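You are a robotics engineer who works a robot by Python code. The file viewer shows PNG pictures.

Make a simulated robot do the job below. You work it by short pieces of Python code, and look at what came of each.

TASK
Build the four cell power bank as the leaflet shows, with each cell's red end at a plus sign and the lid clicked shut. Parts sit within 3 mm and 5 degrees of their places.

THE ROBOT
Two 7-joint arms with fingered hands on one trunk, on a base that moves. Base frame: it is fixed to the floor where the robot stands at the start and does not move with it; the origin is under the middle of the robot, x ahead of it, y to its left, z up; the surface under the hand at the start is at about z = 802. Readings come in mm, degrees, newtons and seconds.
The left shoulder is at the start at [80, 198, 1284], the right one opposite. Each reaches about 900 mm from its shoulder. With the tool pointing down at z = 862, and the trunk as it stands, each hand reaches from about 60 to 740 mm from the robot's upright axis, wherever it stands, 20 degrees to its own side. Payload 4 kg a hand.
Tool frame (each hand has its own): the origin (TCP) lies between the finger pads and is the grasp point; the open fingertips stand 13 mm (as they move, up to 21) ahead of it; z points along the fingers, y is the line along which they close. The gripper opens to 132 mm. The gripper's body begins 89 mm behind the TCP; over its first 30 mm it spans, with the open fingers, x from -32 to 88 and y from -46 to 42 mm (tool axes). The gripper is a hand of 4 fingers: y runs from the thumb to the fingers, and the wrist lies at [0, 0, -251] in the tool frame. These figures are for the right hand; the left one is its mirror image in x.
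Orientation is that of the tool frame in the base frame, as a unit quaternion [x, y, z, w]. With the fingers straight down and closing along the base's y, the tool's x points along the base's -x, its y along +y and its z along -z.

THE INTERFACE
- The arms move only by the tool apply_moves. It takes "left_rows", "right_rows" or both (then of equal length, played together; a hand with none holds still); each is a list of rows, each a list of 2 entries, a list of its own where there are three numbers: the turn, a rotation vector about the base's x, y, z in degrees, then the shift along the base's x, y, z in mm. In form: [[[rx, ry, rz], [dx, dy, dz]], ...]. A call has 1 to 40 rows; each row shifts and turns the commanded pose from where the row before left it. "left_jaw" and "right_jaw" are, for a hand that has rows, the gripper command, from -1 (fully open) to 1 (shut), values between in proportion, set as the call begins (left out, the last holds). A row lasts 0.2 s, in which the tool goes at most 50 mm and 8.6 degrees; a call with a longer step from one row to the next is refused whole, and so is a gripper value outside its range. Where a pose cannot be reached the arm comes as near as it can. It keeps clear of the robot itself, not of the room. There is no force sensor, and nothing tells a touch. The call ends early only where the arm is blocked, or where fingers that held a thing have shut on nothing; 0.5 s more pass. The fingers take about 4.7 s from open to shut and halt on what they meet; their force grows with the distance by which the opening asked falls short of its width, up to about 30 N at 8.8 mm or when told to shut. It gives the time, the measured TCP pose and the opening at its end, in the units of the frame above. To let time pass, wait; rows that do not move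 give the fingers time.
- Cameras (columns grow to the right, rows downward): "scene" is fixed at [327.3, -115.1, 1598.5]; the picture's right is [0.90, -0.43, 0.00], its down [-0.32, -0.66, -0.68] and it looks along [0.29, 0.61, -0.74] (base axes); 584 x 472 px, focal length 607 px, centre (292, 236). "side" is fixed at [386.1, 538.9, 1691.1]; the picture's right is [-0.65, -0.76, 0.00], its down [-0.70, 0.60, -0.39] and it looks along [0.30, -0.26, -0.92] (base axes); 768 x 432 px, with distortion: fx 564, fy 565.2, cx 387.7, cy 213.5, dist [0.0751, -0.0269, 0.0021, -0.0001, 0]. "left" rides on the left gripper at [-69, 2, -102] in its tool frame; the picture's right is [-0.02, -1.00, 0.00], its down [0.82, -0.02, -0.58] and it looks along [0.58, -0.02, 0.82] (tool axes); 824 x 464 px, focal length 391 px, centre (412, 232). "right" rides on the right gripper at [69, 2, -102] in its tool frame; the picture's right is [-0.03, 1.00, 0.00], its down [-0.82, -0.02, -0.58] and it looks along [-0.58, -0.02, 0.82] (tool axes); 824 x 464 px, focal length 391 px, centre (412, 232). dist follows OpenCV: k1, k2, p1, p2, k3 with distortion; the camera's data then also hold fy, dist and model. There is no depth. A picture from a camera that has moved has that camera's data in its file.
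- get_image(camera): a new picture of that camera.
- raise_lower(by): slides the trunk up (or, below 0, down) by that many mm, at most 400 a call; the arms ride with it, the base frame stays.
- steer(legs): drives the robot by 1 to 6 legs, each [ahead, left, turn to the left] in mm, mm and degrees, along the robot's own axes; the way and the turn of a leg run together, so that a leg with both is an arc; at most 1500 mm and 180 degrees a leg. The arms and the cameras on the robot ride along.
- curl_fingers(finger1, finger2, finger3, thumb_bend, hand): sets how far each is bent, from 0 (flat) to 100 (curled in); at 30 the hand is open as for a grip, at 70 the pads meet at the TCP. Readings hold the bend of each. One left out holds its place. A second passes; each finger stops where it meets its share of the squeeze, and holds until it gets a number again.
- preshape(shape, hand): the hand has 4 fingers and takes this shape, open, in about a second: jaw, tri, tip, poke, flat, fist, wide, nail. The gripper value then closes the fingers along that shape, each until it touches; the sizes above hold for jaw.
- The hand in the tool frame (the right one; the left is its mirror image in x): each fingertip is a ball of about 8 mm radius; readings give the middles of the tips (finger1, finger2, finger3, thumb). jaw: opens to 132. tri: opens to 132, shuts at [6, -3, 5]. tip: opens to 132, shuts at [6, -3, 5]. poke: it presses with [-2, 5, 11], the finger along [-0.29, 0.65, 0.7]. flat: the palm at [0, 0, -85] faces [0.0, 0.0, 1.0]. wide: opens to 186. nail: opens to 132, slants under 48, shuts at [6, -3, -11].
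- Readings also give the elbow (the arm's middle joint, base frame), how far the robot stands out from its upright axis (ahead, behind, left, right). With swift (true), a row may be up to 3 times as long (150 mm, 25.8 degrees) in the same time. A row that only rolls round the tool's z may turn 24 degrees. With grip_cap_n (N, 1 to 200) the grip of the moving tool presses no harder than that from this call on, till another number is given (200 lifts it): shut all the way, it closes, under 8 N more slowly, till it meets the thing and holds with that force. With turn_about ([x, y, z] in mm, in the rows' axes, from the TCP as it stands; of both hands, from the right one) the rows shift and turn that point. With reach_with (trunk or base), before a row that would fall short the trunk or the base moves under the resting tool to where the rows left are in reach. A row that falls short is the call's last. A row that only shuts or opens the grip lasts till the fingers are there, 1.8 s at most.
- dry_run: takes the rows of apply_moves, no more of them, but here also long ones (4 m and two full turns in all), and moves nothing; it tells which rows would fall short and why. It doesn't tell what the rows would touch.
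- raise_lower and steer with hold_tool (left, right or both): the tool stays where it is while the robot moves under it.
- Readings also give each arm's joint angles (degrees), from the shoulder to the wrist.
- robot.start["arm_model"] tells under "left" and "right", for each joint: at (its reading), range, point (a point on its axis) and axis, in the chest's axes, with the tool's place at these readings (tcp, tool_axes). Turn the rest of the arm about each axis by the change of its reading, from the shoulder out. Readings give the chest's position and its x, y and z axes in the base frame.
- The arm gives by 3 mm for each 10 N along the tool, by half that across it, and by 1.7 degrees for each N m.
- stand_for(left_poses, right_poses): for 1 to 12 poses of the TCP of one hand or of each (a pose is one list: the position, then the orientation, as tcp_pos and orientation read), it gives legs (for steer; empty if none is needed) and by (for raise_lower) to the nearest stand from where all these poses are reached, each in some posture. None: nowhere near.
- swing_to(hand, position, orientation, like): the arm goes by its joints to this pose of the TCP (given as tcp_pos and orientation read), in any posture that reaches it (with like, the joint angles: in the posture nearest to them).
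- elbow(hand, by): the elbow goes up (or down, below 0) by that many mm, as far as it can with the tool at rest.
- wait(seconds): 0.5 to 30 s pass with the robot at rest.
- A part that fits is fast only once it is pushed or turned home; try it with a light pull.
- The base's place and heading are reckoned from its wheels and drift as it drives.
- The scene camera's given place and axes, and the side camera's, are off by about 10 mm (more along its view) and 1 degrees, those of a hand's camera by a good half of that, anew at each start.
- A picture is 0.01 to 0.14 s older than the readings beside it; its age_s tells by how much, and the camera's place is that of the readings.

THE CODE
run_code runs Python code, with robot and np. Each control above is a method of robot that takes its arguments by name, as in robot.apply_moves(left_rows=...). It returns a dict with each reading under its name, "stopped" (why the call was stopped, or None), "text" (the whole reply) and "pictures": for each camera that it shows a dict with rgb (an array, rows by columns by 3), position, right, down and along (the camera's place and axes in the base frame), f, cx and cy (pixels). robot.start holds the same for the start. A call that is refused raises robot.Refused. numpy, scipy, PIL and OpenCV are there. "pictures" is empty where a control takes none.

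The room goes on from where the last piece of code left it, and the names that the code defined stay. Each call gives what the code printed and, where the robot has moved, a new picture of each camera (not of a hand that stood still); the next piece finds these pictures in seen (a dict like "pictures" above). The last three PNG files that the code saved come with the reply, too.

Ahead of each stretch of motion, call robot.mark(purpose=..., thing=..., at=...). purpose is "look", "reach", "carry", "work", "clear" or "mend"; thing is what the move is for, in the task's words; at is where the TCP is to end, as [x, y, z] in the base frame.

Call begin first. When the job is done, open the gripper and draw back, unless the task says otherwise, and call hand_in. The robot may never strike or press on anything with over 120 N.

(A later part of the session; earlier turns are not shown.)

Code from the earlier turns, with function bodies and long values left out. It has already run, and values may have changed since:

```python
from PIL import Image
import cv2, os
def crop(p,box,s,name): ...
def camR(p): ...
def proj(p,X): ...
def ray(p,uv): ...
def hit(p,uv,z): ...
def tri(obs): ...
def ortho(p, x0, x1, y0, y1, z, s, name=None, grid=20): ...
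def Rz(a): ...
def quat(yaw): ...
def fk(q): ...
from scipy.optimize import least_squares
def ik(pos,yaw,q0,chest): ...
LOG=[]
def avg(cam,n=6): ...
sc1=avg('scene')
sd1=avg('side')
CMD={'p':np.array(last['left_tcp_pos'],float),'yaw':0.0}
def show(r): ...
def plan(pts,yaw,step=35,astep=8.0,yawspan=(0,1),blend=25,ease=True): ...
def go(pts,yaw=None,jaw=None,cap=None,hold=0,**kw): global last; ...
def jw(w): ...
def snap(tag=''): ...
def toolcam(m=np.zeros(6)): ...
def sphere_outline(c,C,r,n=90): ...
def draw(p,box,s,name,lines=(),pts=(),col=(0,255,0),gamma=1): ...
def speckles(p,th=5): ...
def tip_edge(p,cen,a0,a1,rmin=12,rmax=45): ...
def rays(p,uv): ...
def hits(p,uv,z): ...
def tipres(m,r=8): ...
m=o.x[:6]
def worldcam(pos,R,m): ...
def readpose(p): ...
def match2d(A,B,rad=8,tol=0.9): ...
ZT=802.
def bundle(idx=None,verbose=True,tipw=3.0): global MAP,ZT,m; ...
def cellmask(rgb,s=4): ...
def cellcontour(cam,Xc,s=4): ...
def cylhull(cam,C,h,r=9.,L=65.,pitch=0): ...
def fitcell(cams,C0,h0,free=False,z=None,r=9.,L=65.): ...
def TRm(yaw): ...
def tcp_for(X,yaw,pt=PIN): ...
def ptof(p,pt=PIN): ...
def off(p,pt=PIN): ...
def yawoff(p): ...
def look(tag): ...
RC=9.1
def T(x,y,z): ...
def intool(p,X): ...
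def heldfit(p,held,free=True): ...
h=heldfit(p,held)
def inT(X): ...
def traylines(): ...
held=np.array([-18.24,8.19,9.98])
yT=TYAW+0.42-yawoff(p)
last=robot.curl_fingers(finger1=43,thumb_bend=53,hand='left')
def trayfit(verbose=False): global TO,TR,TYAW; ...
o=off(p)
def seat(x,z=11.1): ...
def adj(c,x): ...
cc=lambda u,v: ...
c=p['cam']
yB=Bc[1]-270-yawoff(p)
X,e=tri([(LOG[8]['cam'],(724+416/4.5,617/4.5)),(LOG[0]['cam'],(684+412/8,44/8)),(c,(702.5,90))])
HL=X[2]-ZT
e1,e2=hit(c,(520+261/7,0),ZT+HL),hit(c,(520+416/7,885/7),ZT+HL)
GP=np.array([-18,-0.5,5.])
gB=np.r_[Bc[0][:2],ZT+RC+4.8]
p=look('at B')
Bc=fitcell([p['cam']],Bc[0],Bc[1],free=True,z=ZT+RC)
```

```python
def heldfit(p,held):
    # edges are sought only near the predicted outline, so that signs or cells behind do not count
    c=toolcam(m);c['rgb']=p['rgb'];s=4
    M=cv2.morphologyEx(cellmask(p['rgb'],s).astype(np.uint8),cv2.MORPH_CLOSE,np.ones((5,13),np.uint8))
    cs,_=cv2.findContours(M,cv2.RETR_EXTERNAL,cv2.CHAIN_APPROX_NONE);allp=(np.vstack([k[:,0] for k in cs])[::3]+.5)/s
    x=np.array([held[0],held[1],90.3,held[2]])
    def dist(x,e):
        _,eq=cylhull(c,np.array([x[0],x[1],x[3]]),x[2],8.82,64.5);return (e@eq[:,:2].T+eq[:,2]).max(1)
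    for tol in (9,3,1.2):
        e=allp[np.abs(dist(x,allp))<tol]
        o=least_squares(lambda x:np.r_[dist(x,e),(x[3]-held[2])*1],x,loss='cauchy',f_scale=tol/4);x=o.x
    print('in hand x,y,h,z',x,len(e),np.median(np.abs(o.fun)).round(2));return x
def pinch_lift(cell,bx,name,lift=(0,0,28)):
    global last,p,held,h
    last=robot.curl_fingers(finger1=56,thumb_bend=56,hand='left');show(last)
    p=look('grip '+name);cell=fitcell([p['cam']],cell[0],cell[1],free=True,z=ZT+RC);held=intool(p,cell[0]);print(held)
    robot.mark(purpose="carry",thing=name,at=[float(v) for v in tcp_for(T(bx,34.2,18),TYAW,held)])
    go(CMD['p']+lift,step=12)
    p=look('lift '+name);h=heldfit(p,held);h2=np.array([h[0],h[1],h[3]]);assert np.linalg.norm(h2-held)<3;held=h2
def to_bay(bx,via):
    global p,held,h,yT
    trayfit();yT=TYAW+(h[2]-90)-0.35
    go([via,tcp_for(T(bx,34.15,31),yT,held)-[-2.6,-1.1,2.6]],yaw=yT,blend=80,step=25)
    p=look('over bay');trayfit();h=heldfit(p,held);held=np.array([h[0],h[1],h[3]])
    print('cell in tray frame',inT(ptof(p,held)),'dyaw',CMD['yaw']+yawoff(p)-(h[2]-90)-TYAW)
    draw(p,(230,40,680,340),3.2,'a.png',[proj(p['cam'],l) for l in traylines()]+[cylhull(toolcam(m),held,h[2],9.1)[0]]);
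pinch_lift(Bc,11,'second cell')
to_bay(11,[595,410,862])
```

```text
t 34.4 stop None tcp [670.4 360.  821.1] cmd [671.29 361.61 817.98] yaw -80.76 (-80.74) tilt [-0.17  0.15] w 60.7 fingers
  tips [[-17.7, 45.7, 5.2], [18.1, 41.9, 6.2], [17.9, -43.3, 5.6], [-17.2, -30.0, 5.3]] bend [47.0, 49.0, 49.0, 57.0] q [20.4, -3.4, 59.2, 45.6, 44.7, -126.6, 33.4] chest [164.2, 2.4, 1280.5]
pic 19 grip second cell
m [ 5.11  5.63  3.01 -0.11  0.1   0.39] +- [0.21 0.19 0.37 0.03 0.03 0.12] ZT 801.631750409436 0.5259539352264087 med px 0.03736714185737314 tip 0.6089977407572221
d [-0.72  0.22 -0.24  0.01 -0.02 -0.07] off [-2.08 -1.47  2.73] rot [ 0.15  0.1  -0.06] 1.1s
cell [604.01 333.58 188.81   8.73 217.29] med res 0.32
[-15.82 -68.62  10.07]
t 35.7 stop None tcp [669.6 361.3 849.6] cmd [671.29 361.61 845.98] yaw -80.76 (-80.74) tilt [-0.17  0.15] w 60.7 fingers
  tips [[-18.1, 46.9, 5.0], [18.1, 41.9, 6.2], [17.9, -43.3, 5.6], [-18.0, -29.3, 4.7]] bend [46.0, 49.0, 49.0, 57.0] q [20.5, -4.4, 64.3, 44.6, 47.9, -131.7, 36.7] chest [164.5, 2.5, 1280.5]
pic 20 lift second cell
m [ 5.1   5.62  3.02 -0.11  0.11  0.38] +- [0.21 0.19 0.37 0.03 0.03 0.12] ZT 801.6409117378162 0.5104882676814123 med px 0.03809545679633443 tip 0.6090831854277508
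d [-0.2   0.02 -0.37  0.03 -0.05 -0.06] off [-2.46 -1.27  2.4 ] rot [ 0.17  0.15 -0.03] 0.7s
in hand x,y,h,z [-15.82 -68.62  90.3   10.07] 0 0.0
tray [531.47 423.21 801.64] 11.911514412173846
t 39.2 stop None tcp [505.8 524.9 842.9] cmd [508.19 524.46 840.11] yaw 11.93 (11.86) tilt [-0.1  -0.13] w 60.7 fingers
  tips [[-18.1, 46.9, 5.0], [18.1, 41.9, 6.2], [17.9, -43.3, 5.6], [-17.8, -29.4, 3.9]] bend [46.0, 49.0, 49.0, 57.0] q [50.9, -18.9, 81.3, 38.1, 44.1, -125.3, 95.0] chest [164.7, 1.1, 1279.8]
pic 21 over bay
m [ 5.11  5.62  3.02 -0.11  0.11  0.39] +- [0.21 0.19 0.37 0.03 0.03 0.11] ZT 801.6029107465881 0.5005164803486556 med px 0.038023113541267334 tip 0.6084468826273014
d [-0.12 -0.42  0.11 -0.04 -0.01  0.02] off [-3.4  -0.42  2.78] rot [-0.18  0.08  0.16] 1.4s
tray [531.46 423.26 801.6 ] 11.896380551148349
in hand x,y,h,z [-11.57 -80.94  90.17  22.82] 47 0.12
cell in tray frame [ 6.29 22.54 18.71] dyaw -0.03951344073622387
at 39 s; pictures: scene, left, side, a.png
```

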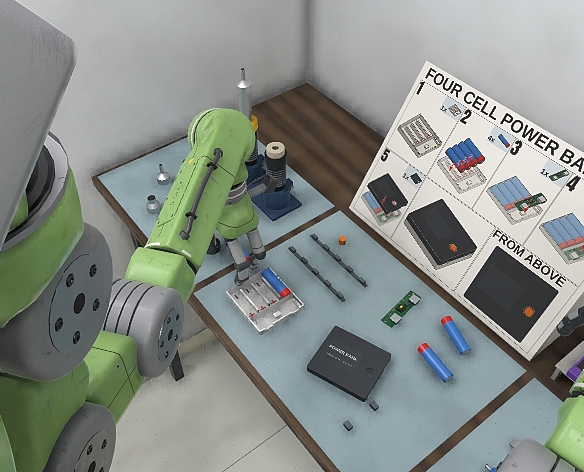

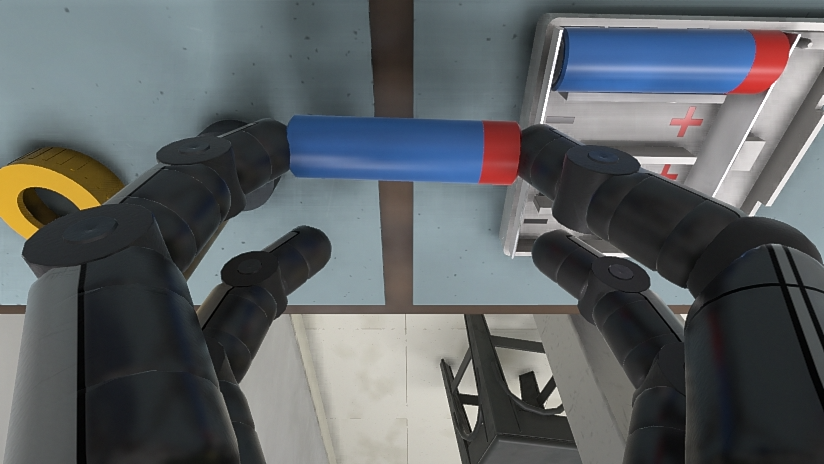

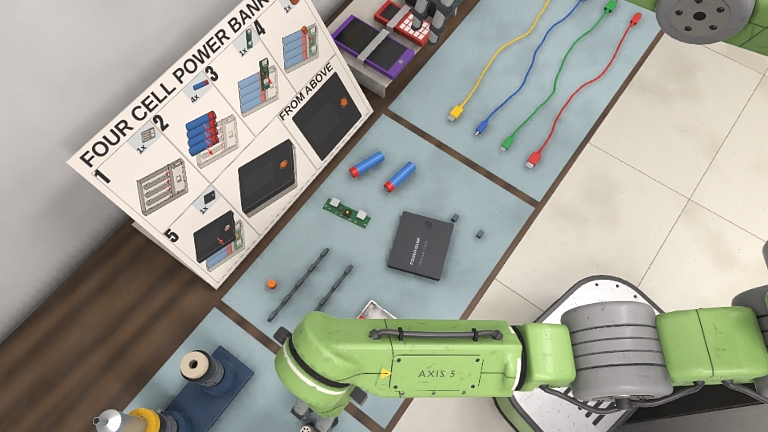

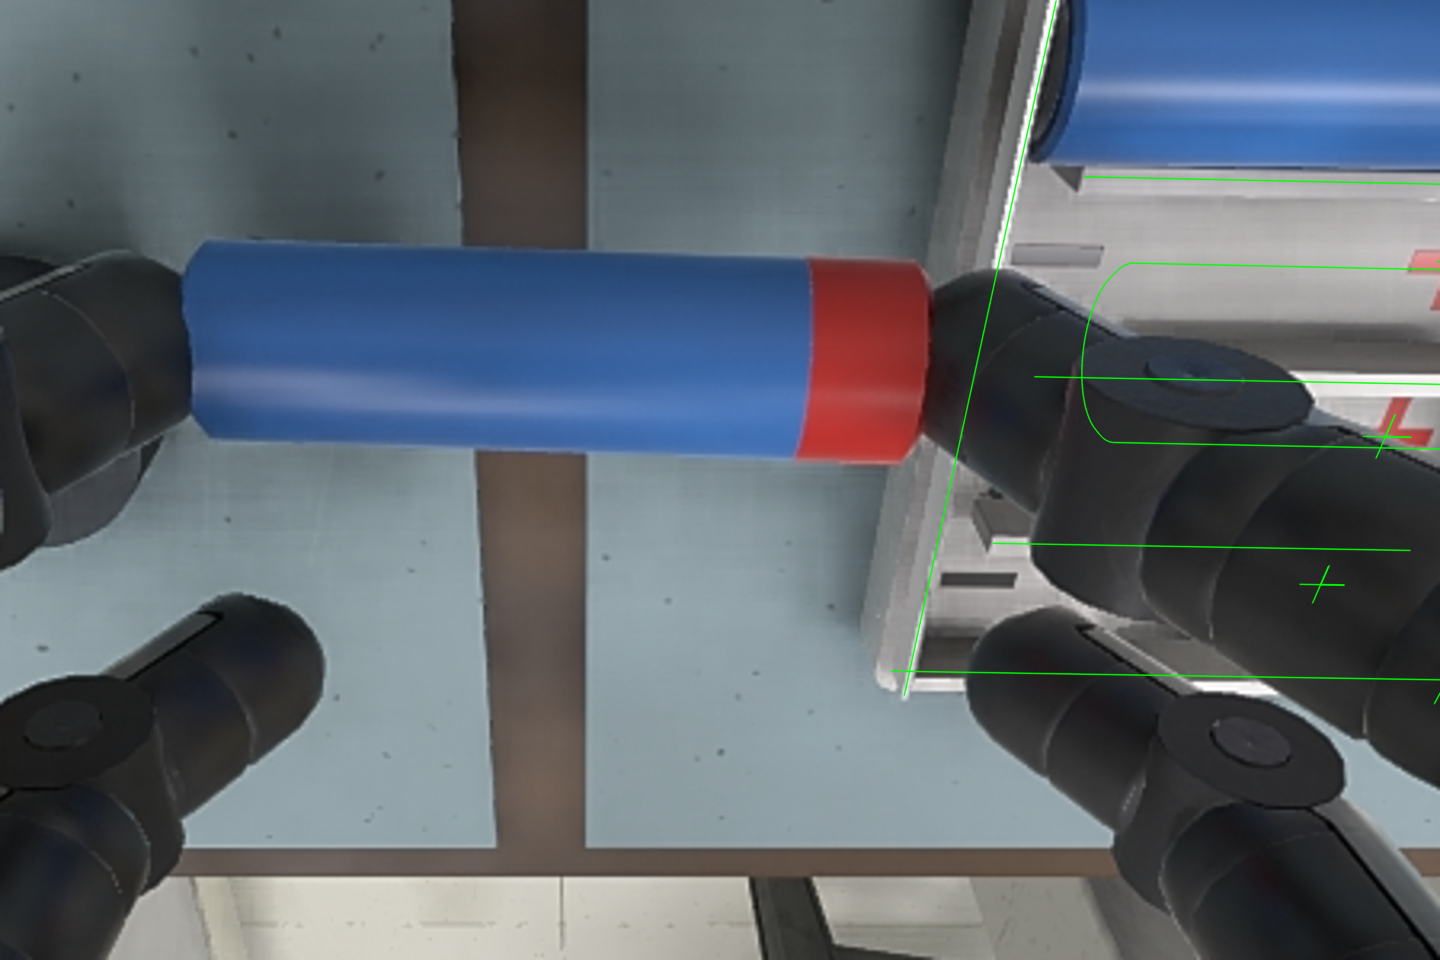

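```python
s2=avg('side');c2=avg('scene')
a=np.hstack([draw(q,(275,385,345,432),9,None) for q in (sd1,s2)])
b=np.hstack([draw(q,(180,200,250,270),9,None) for q in (sc1,c2)])
Image.fromarray(np.vstack([a,b])).save('a.png')
Xt,e=tri([(LOG[0]['cam'],(294,178)),(LOG[1]['cam'],(283,371)),(LOG[2]['cam'],(613,427))]);print('top',Xt,e)
t=np.linspace(0,2*np.pi,60);ring=lambda r,z:np.c_[Xt[0]+r*np.cos(t),Xt[1]+r*np.sin(t),np.full(60,z)]
Lr=[ring(17,ZT),ring(17,ZT+7),ring(8,Xt[2])]
draw(LOG[1],(240,240,360,390),5,'b.png',[proj(LOG[1]['cam'],l) for l in Lr],gamma=.7)
draw(p,(100,90,330,290),5,'c.png',[proj(p['cam'],l) for l in Lr],gamma=.6)
print('post top in tool',intool(p,Xt))
```

```text
top [487.1  594.94 879.29] [array([0.25, 0.03]), array([-0.65,  0.51]), array([-0.  , -0.54])]
post top in tool [  2.62  72.97 -36.55]
at 39 s; pictures: a.png, b.png, c.png
```

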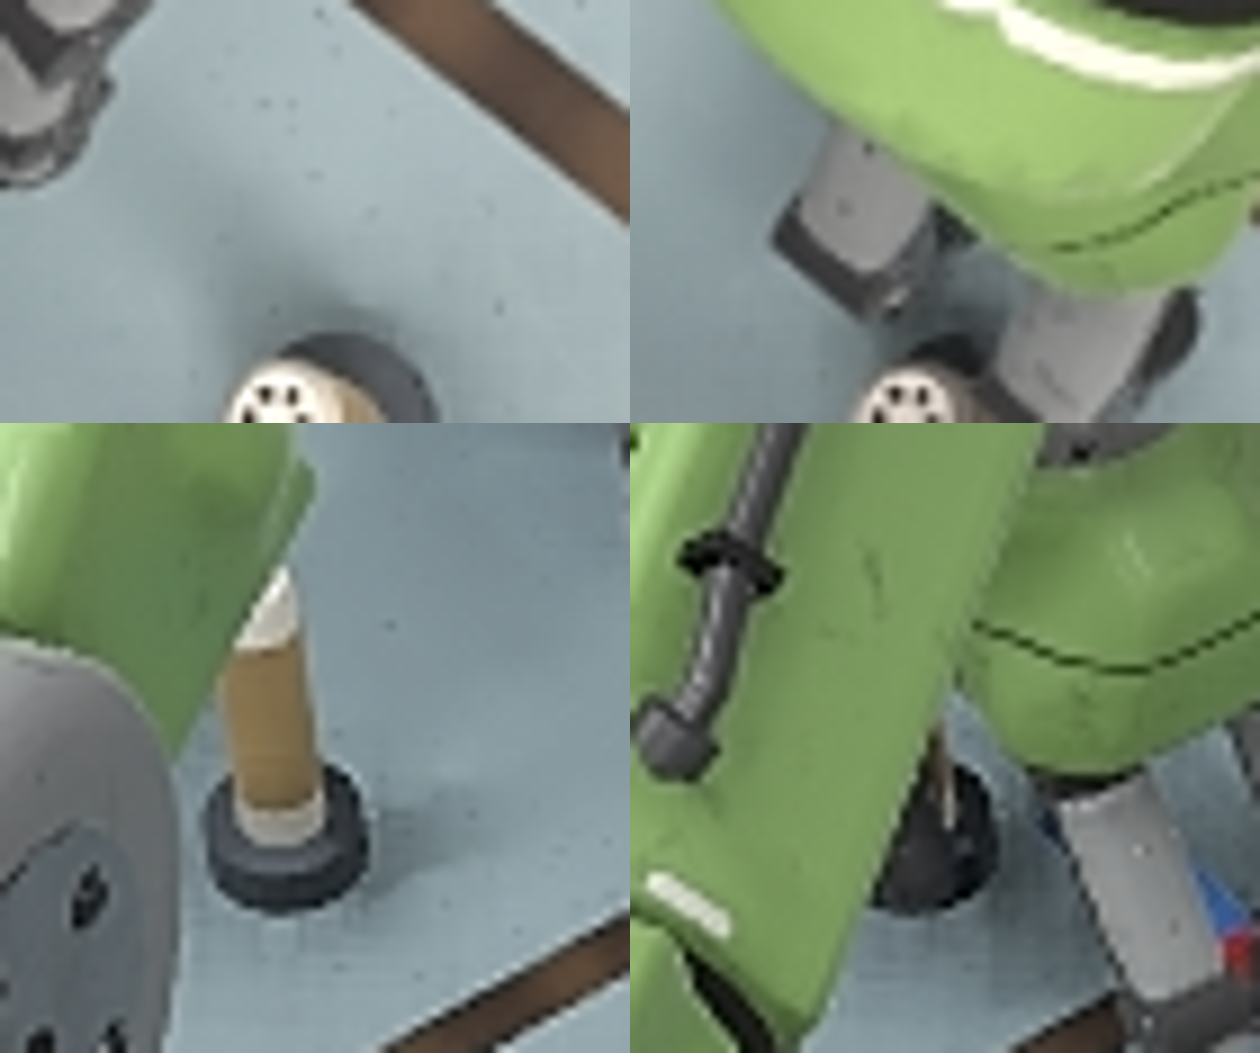

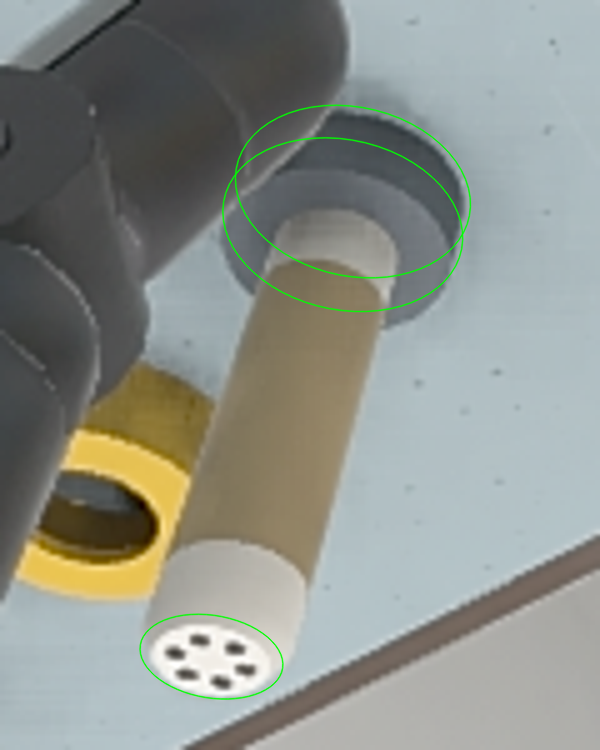

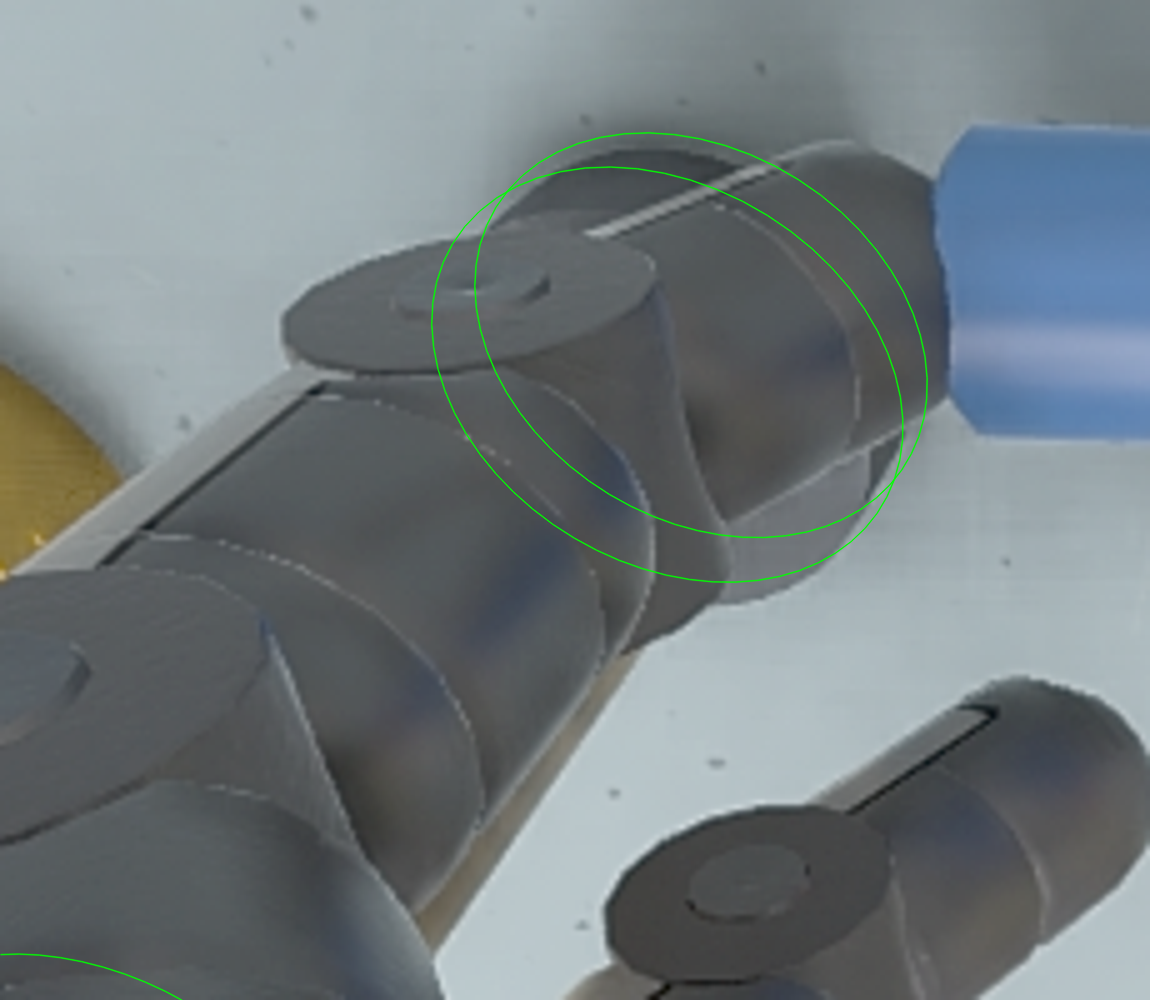

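```python
def measure_held(p,z=9.8):
    tp=p['tips'];g0=np.array([-17.5,(tp[0][1]+tp[3][1])/2-0.3,z])
    h=heldfit(p,g0);hd=np.array([h[0],h[1],h[3]])
    assert np.abs(hd-g0).max()<2.5 and abs(h[2]-90)<3,'held fit is off'
    return h,hd
h,held=measure_held(LOG[20],9.9);h,held=measure_held(p,9.9)
print(inT(ptof(p,held)))
yT=TYAW+(h[2]-90)-yawoff(p)
tg=tcp_for(T(11,34.15,30),yT,held)-off(p,held);print(TR.T@(tg-CMD['p']),yT)
robot.mark(purpose="mend",thing="second cell",at=[float(v) for v in tg])
go(tg,yaw=yT,step=14)
p=look('over bay2');trayfit();h,held=measure_held(p,9.9)
print('cell in tray frame',inT(ptof(p,held)),'dyaw',CMD['yaw']+yawoff(p)-(h[2]-90)-TYAW)
draw(p,(230,10,680,310),3.2,'a.png',[proj(p['cam'],l) for l in traylines()]+[cylhull(toolcam(m),held,h[2],9.1)[0]]);
```

```text
in hand x,y,h,z [-16.65   9.01  90.86   9.27] 704 0.17
in hand x,y,h,z [-16.06   9.04  91.18  10.16] 680 0.22
[ 10.6  112.56  31.11]
[  0.56 -78.71  -1.11] 12.911176486901502
t 41.2 stop None tcp [522.9 446.7 840.4] cmd [524.97 447.56 839.  ] yaw 12.97 (12.91) tilt [-0.14  0.21] w 60.7 fingers
  tips [[-18.1, 46.9, 5.0], [18.1, 41.9, 6.2], [17.9, -43.3, 5.6], [-17.8, -29.4, 3.9]] bend [46.0, 49.0, 49.0, 57.0] q [41.0, -33.2, 89.3, 44.0, 43.3, -124.4, 105.2] chest [164.6, 0.6, 1279.8]
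pic 22 over bay2
m [ 5.1   5.61  3.03 -0.11  0.11  0.4 ] +- [0.2  0.19 0.36 0.03 0.03 0.11] ZT 801.5639118966874 0.4981686797925445 med px 0.03834669579895179 tip 0.6072345234573375
d [ 0.07 -0.49  0.45 -0.06  0.08 -0.07] off [-1.66 -1.3   2.1 ] rot [0.13 0.25 0.01] 1.2s
tray [531.44 423.29 801.56] 11.889439678406479
in hand x,y,h,z [-16.28   9.06  91.14   9.98] 626 0.22
cell in tray frame [12.77 32.96 29.59] dyaw -0.10890998812053176
at 41 s; pictures: scene, left, side, a.png
```

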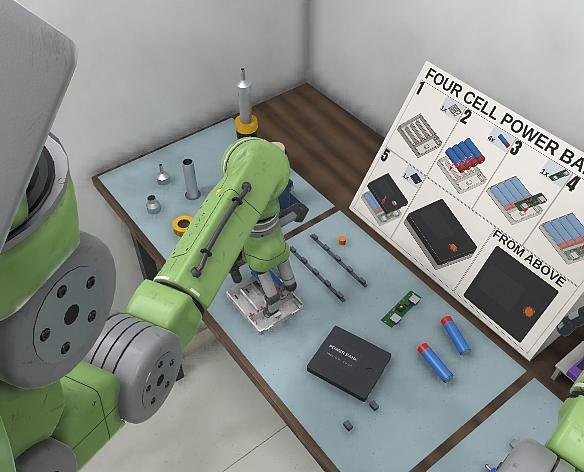

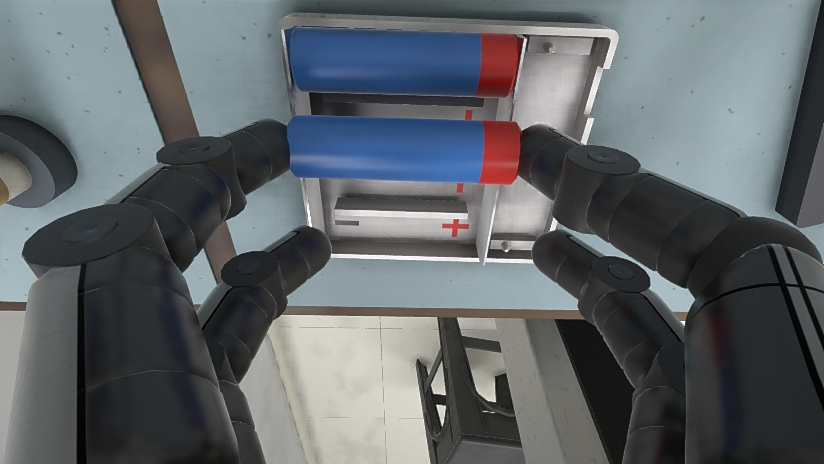

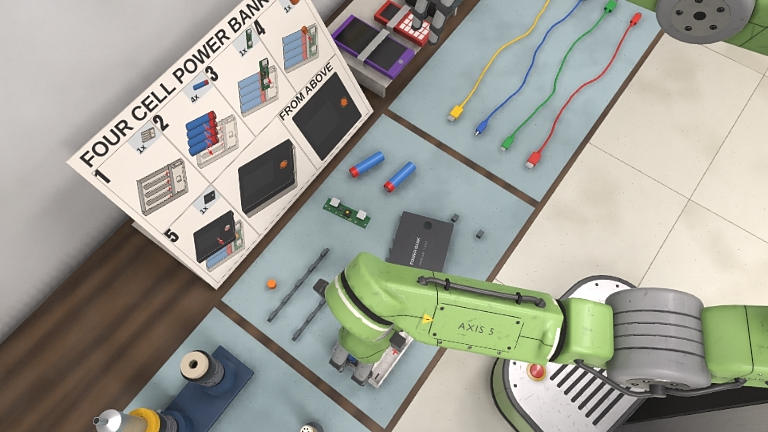

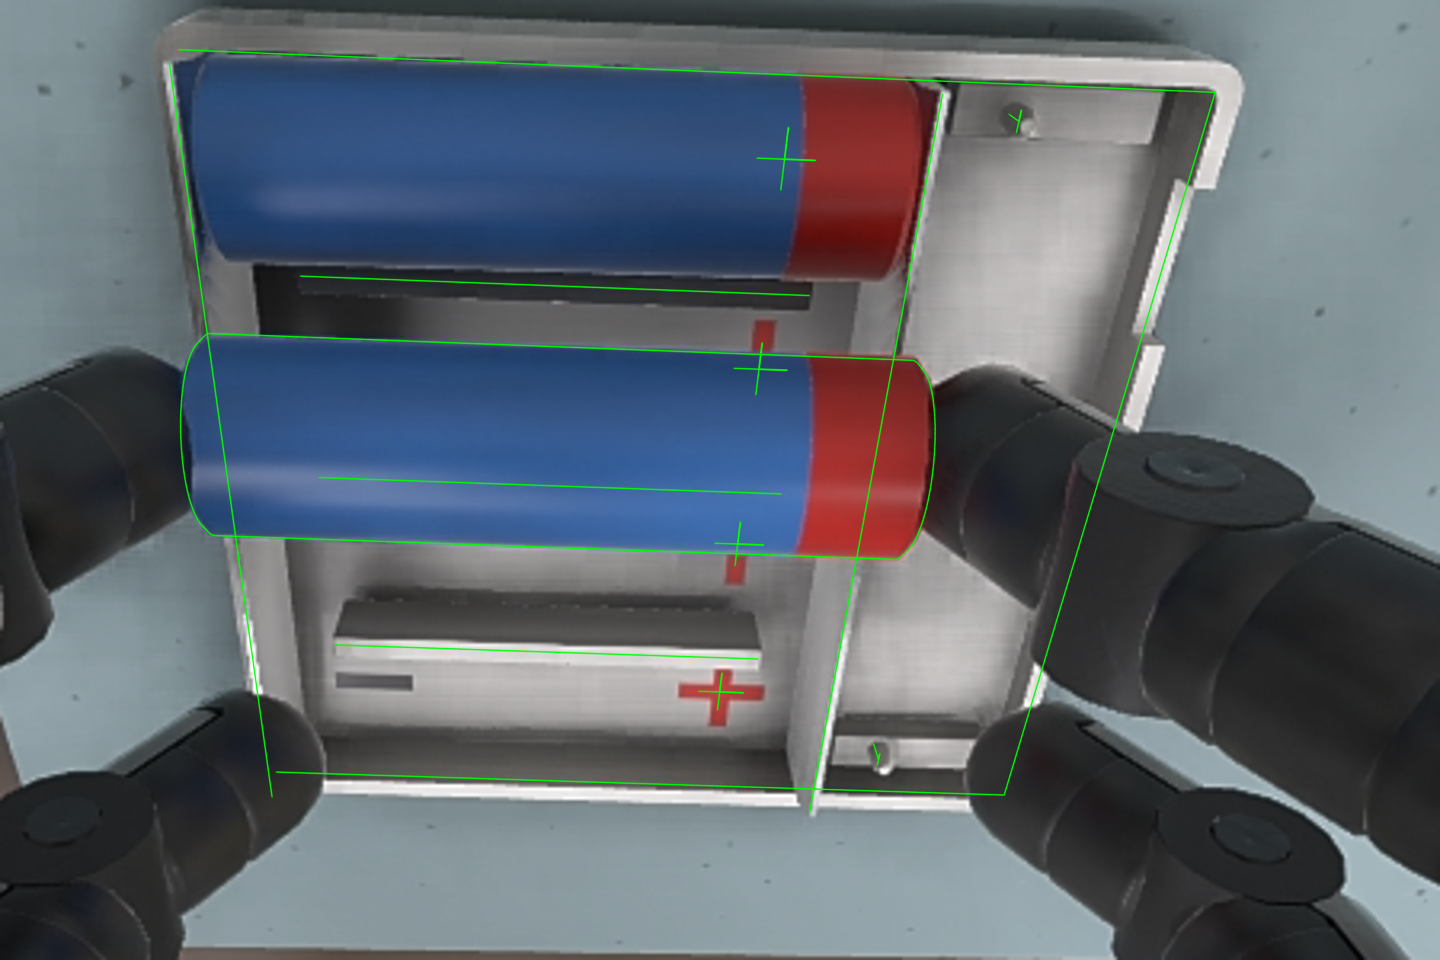

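```python
def lower_in(bx,zend,zh=9.9):
    global p,h,held,yT
    yT=TYAW+(h[2]-90)-yawoff(p)
    tg=tcp_for(T(bx,33.85,26.5),yT,held)-off(p,held);assert np.linalg.norm((tg-CMD['p'])[:2])<4
    go(tg,yaw=yT,step=5)
    p=look('mouth');trayfit();e=inT(ptof(p,held));print('cell in tray frame',e)
    assert abs(e[0]-bx)<1.5 and abs(e[1]-33.85)<1.0
    go(tcp_for(T(bx,33.85,zend),yT,held)-off(p,held),yaw=yT,step=4)
    p=look('in');trayfit();h,held=measure_held(p,zh);print('cell in tray frame',inT(ptof(p,held)))
    draw(p,(230,10,680,330),3,'a.png',[proj(p['cam'],l) for l in traylines()]);
robot.mark(purpose="carry",thing="second cell",at=[float(v) for v in tcp_for(T(11,33.85,19.5),yT,held)])
lower_in(11,19.5)
```

```text
t 41.7 stop None tcp [521.9 447.5 837.7] cmd [523.07 448.04 835.91] yaw 13.09 (13.02) tilt [-0.13  0.1 ] w 60.7 fingers
  tips [[-18.1, 46.9, 5.0], [18.1, 41.9, 6.2], [17.9, -43.3, 5.6], [-18.3, -28.2, 3.9]] bend [46.0, 49.0, 49.0, 57.0] q [41.5, -33.2, 88.8, 44.1, 43.1, -123.9, 104.5] chest [164.6, 0.7, 1279.8]
pic 23 mouth
m [ 5.12  5.62  3.05 -0.11  0.11  0.4 ] +- [0.2  0.18 0.36 0.03 0.03 0.11] ZT 801.5781468741571 0.49564961831317267 med px 0.03770605829363832 tip 0.6076140410562949
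d [-0.69  0.2  -0.02 -0.    0.05 -0.03] off [-1.93 -0.34  1.76] rot [ 0.    0.23 -0.07] 2.4s
tray [531.49 423.29 801.58] 11.890723101757397
cell in tray frame [10.9  34.85 26.12]
Traceback (most recent call last):
  File "code32", line 13, in <module>
    lower_in(11,19.5)
    ~~~~~~~~^^^^^^^^^
  File "code32", line 8, in lower_in
    assert abs(e[0]-bx)<1.5 and abs(e[1]-33.85)<1.0
           ^^^^^^^^^^^^^^^^^^^^^^^^^^^^^^^^^^^^^^^^
AssertionError
at 42 s; pictures: scene, left, side
```

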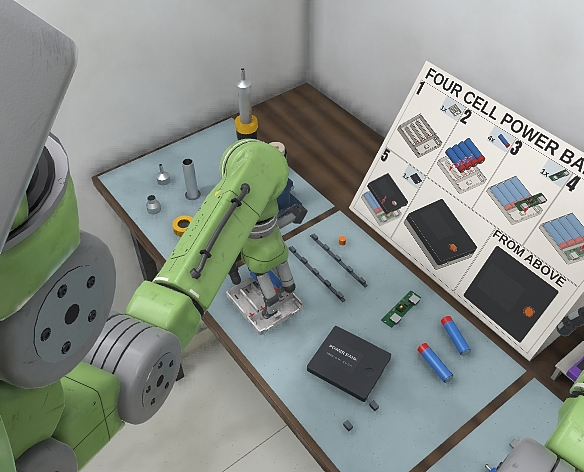

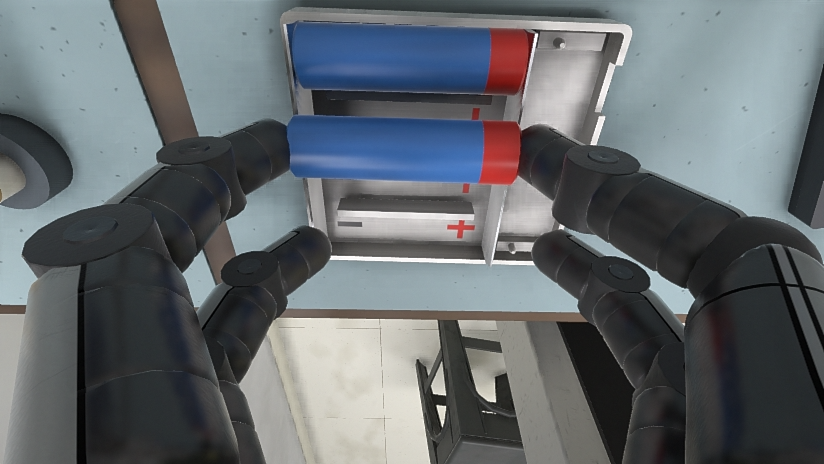

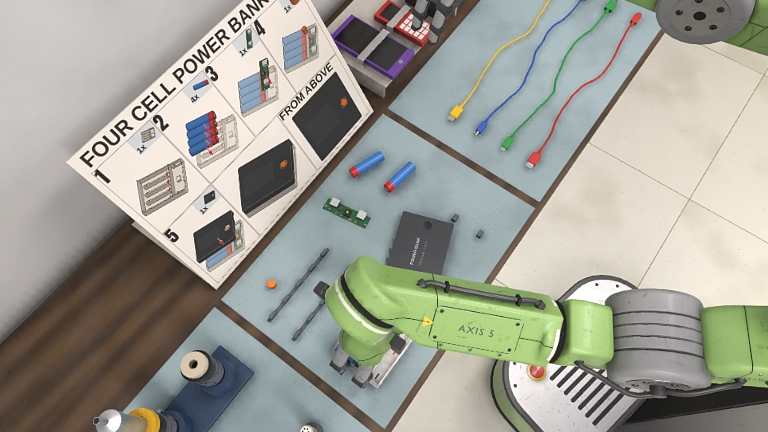

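```python
go(tcp_for(T(11,34.15,19.5),yT,held)-off(p,held),yaw=yT,step=3.5)
p=look('in');trayfit();h,held=measure_held(p,9.9);print('cell in tray frame',inT(ptof(p,held)))
draw(p,(230,10,680,330),3,'a.png',[proj(p['cam'],l) for l in traylines()]);
```

```text
t 42.4 stop None tcp [521.9 447.8 831.5] cmd [523.32 447.37 829.29] yaw 12.97 (13.02) tilt [-0.13  0.1 ] w 60.7 fingers
  tips [[-18.1, 46.9, 5.0], [18.1, 41.9, 6.2], [17.9, -43.3, 5.6], [-18.5, -29.1, 4.2]] bend [46.0, 50.0, 49.0, 57.0] q [41.5, -33.1, 87.9, 44.3, 42.5, -122.9, 103.9] chest [164.9, 2.3, 1280.3]
pic 24 in
m [ 5.12  5.6   3.06 -0.11  0.11  0.41] +- [0.2  0.18 0.36 0.03 0.03 0.11] ZT 801.5546852223468 0.49312652700417947 med px 0.037823616245305586 tip 0.6063383842248123
d [ 0.05 -0.61  0.18 -0.03  0.06 -0.06] off [-2.56  0.01  2.86] rot [ 0.02  0.22 -0.11] 1.7s
tray [531.48 423.33 801.55] 11.882425200072703
in hand x,y,h,z [-16.09   8.92  91.05  10.28] 599 0.22
cell in tray frame [10.26 34.44 20.34]
at 42 s; pictures: scene, left, side, a.png
```

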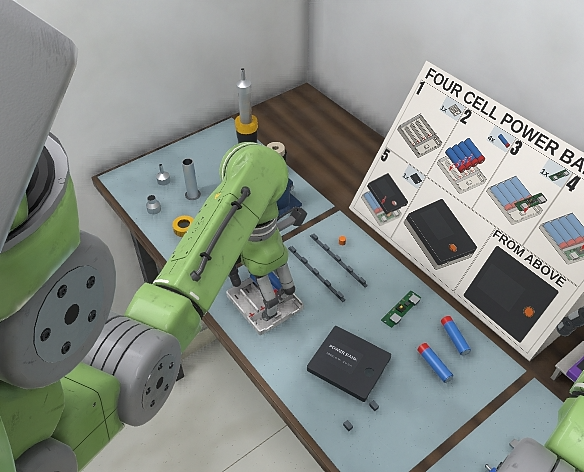

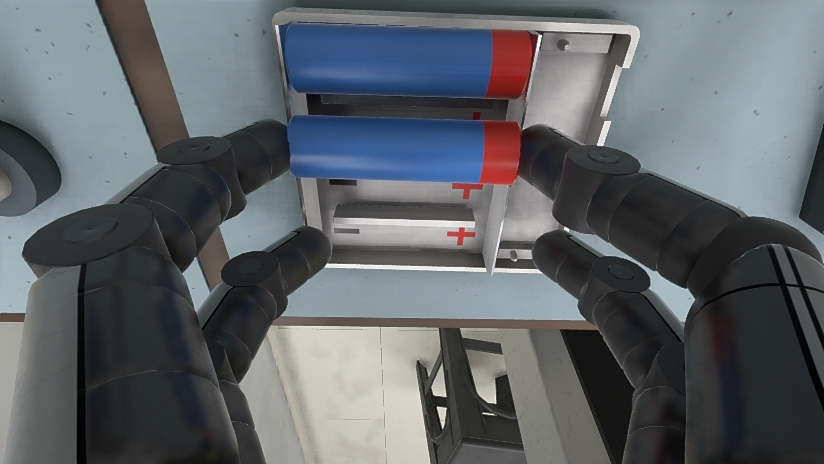

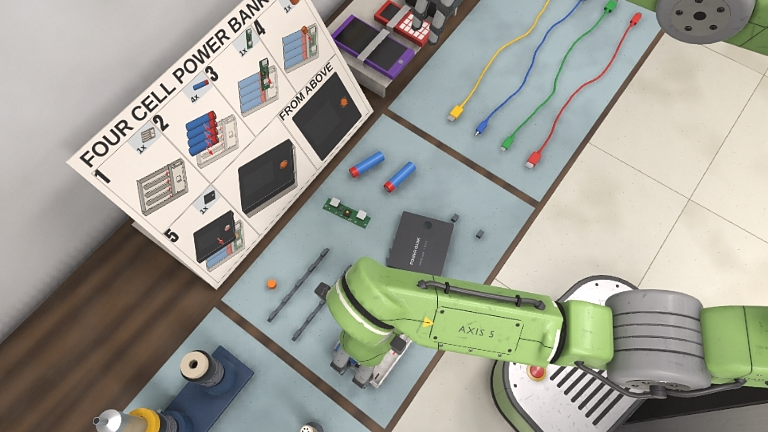

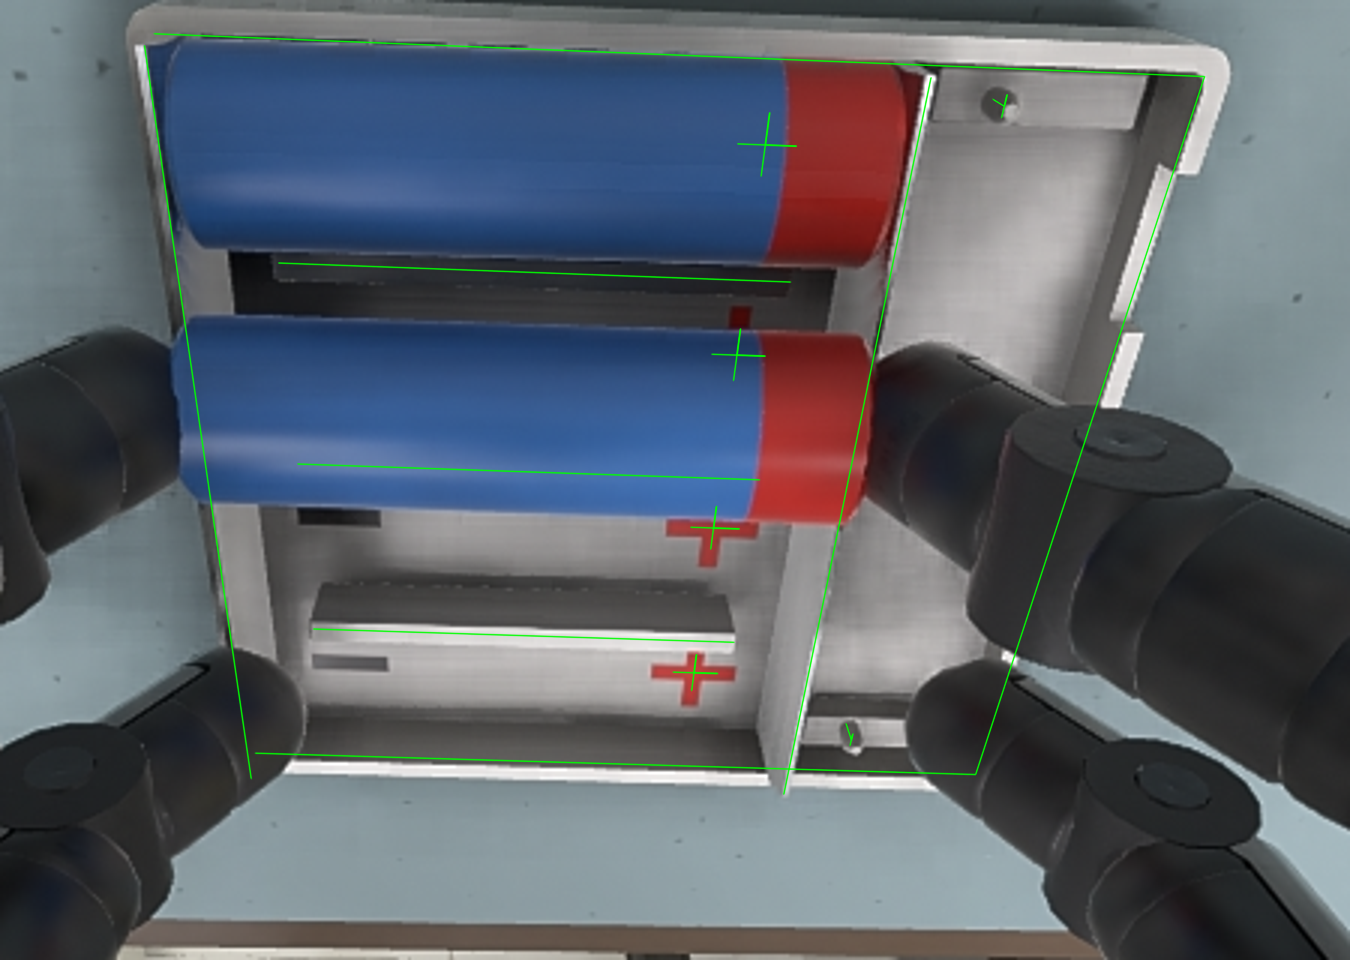

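```python
def release(bx,name):
    global last,p,o
    robot.mark(purpose="clear",thing=name,at=[float(v) for v in CMD['p']+[-2,-1,16]])
    b=last['left_bend']
    last=robot.curl_fingers(finger1=b[0]-3.5,thumb_bend=b[3]-4,hand='left');show(last)
    p=look('released');trayfit();o=off(p)
    draw(p,(230,10,680,330),3,'a.png',[proj(p['cam'],l) for l in traylines()]+[seat(bx,18)]);
    hh=heldfit(p,held+[0,0,1]);e=inT(ptof(p,np.array([hh[0],hh[1],hh[3]])));print('rests at',e)
    return e
def over(bx,name):
    global p,o
    robot.mark(purpose="work",thing=name,at=[float(v) for v in tcp_for(T(bx,34.15,29),CMD['yaw'])])
    go(CMD['p']+[0,0,14],step=10)
    go(tcp_for(T(bx,34.15,40),CMD['yaw'])-o,jaw=jw(34),step=2.0,hold=1)
    p=look('over cell');trayfit();print(inT(ptof(p)));o=off(p)
def press(bx):
    global p
    go(tcp_for(T(bx,34.15,22.5),CMD['yaw'])-o,step=4)
    p=look('press cell');trayfit();print('tips at',inT(ptof(p)))
    draw(p,(230,10,680,330),3,'b.png',[proj(p['cam'],l) for l in traylines()]+[seat(bx)]);
e=release(11,'second cell')
if abs(e[0]-11)<2.5 and e[2]<22: over(11,'second cell')
```

```text
t 43.5 stop None tcp [521.8 448.  831.6] cmd [523.32 447.37 829.29] yaw 13.09 (13.02) tilt [-0.13  0.1 ] w 72.8 fingers
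  tips [[-18.5, 54.2, 5.1], [18.1, 41.9, 6.2], [17.9, -43.3, 5.6], [-18.0, -34.3, 4.8]] bend [42.0, 50.0, 49.0, 53.0] q [41.5, -33.2, 87.9, 44.3, 42.4, -122.9, 103.9] chest [164.9, 2.3, 1280.2]
pic 25 released
m [ 5.12  5.59  3.06 -0.11  0.11  0.42] +- [0.2  0.18 0.36 0.03 0.03 0.11] ZT 801.5308845615015 0.49084117831415575 med px 0.03778066567324044 tip 0.6052690621278325
d [ 0.08 -0.55  0.22 -0.01  0.03 -0.1 ] off [-2.67  0.27  3.01] rot [ 0.07  0.19 -0.07] 2.1s
tray [531.46 423.36 801.53] 11.876204009783587
in hand x,y,h,z [-16.33   8.32  90.26  12.59] 497 0.29
rests at [10.46 34.1  18.2 ]
t 44.3 stop None tcp [521.1 446.6 846.2] cmd [523.32 447.37 843.29] yaw 13.09 (13.02) tilt [-0.13  0.1 ] w 75.0 fingers
  tips [[-18.5, 54.2, 5.1], [18.1, 41.9, 6.2], [17.9, -43.3, 5.6], [-17.9, -36.7, 4.6]] bend [42.0, 49.0, 49.0, 53.0] q [41.3, -34.1, 90.5, 44.1, 43.8, -125.1, 105.4] chest [164.9, 2.3, 1280.2]
t 47.0 stop None tcp [517.5 455.  845.6] cmd [520.31 455.28 843.52] yaw 12.97 (13.02) tilt [-0.13  0.1 ] w 33.4 tip
  tips [[-18.1, 25.0, 5.2], [18.0, 25.3, 5.6], [18.0, -24.8, 4.6], [-17.8, -25.2, 5.4]] bend [59.0, 60.0, 60.0, 60.0] q [42.6, -33.2, 90.0, 43.7, 43.7, -125.0, 104.1] chest [164.9, 2.4, 1280.2]
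pic 26 over cell
m [ 5.12  5.59  3.07 -0.11  0.12  0.43] +- [0.2  0.18 0.36 0.03 0.03 0.11] ZT 801.530506817253 0.4891629414897205 med px 0.03755561154667929 tip 0.6056266850377168
d [-0.57  0.12  0.28 -0.    0.05 -0.02] off [-3.08 -1.08  1.53] rot [ 0.06  0.2  -0.08] 1.7s
tray [531.49 423.36 801.53] 11.875158028727542
[10.29 32.92 38.52]
at 47 s; pictures: scene, left, side, a.png
```

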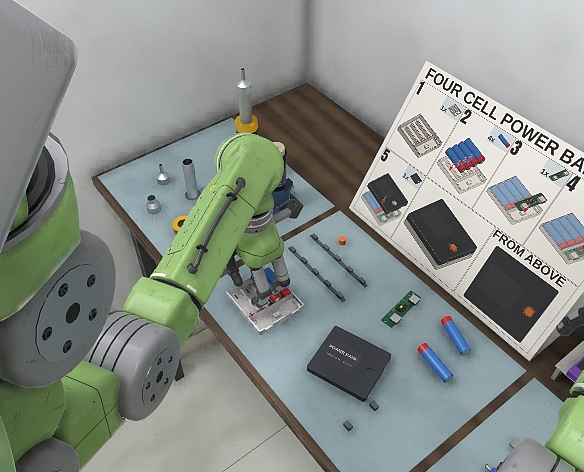

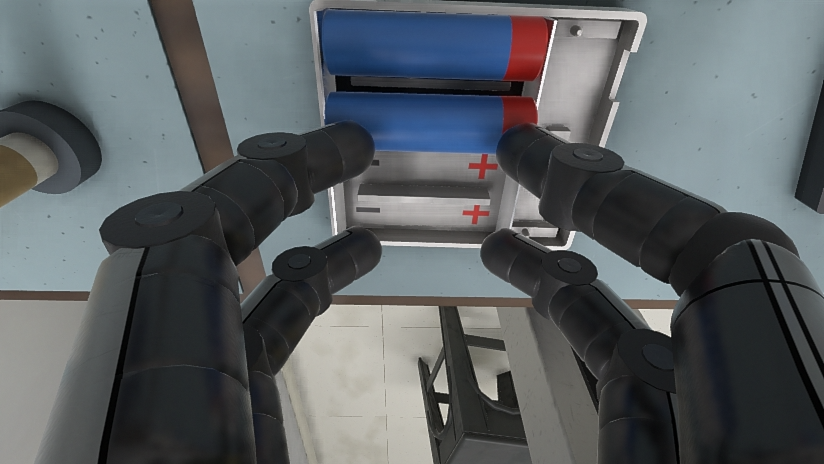

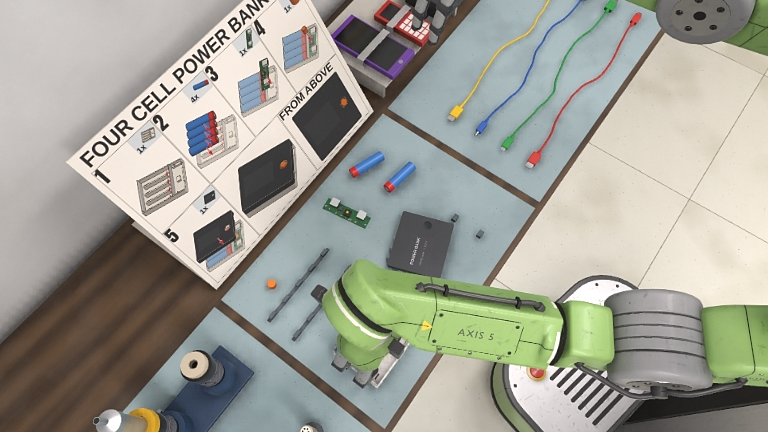

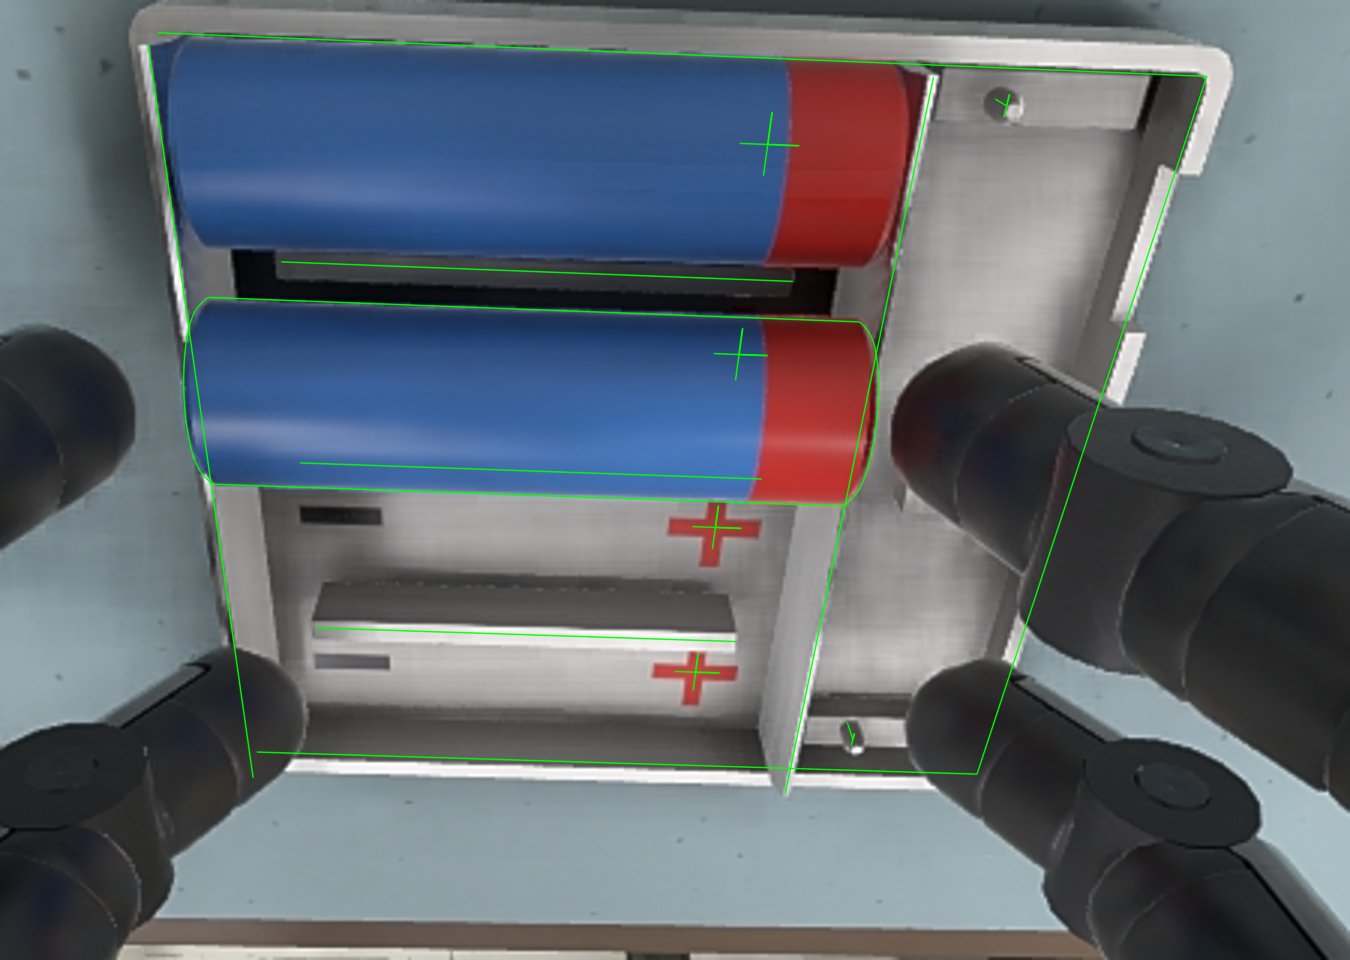

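```python
press(11)
```

```text
t 48.9 stop None tcp [520.1 457.1 835.7] cmd [520.76 456.63 827.5 ] yaw 12.86 (13.02) tilt [0.3  0.38] w 35.4 tip
  tips [[-17.9, 23.8, 4.9], [18.0, 25.3, 5.6], [18.0, -24.8, 4.6], [-17.8, -25.2, 5.4]] bend [60.0, 60.0, 60.0, 59.0] q [42.7, -32.0, 87.6, 43.7, 42.3, -122.4, 102.3] chest [161.8, 1.3, 1280.7]
pic 27 press cell
m [ 5.13  5.59  3.07 -0.11  0.12  0.42] +- [0.2  0.18 0.36 0.03 0.03 0.11] ZT 801.5329162559395 0.4871684278039626 med px 0.03746221514637929 tip 0.606269661522902
d [-0.34  0.3   0.24  0.06  0.01  0.04] off [-1.05 -0.15  7.81] rot [ 0.43 -0.35 -0.13] 2.4s
tray [531.52 423.35 801.53] 11.876216482455092
tips at [13.16 34.65 28.78]
at 49 s; pictures: scene, left, side, b.png
```

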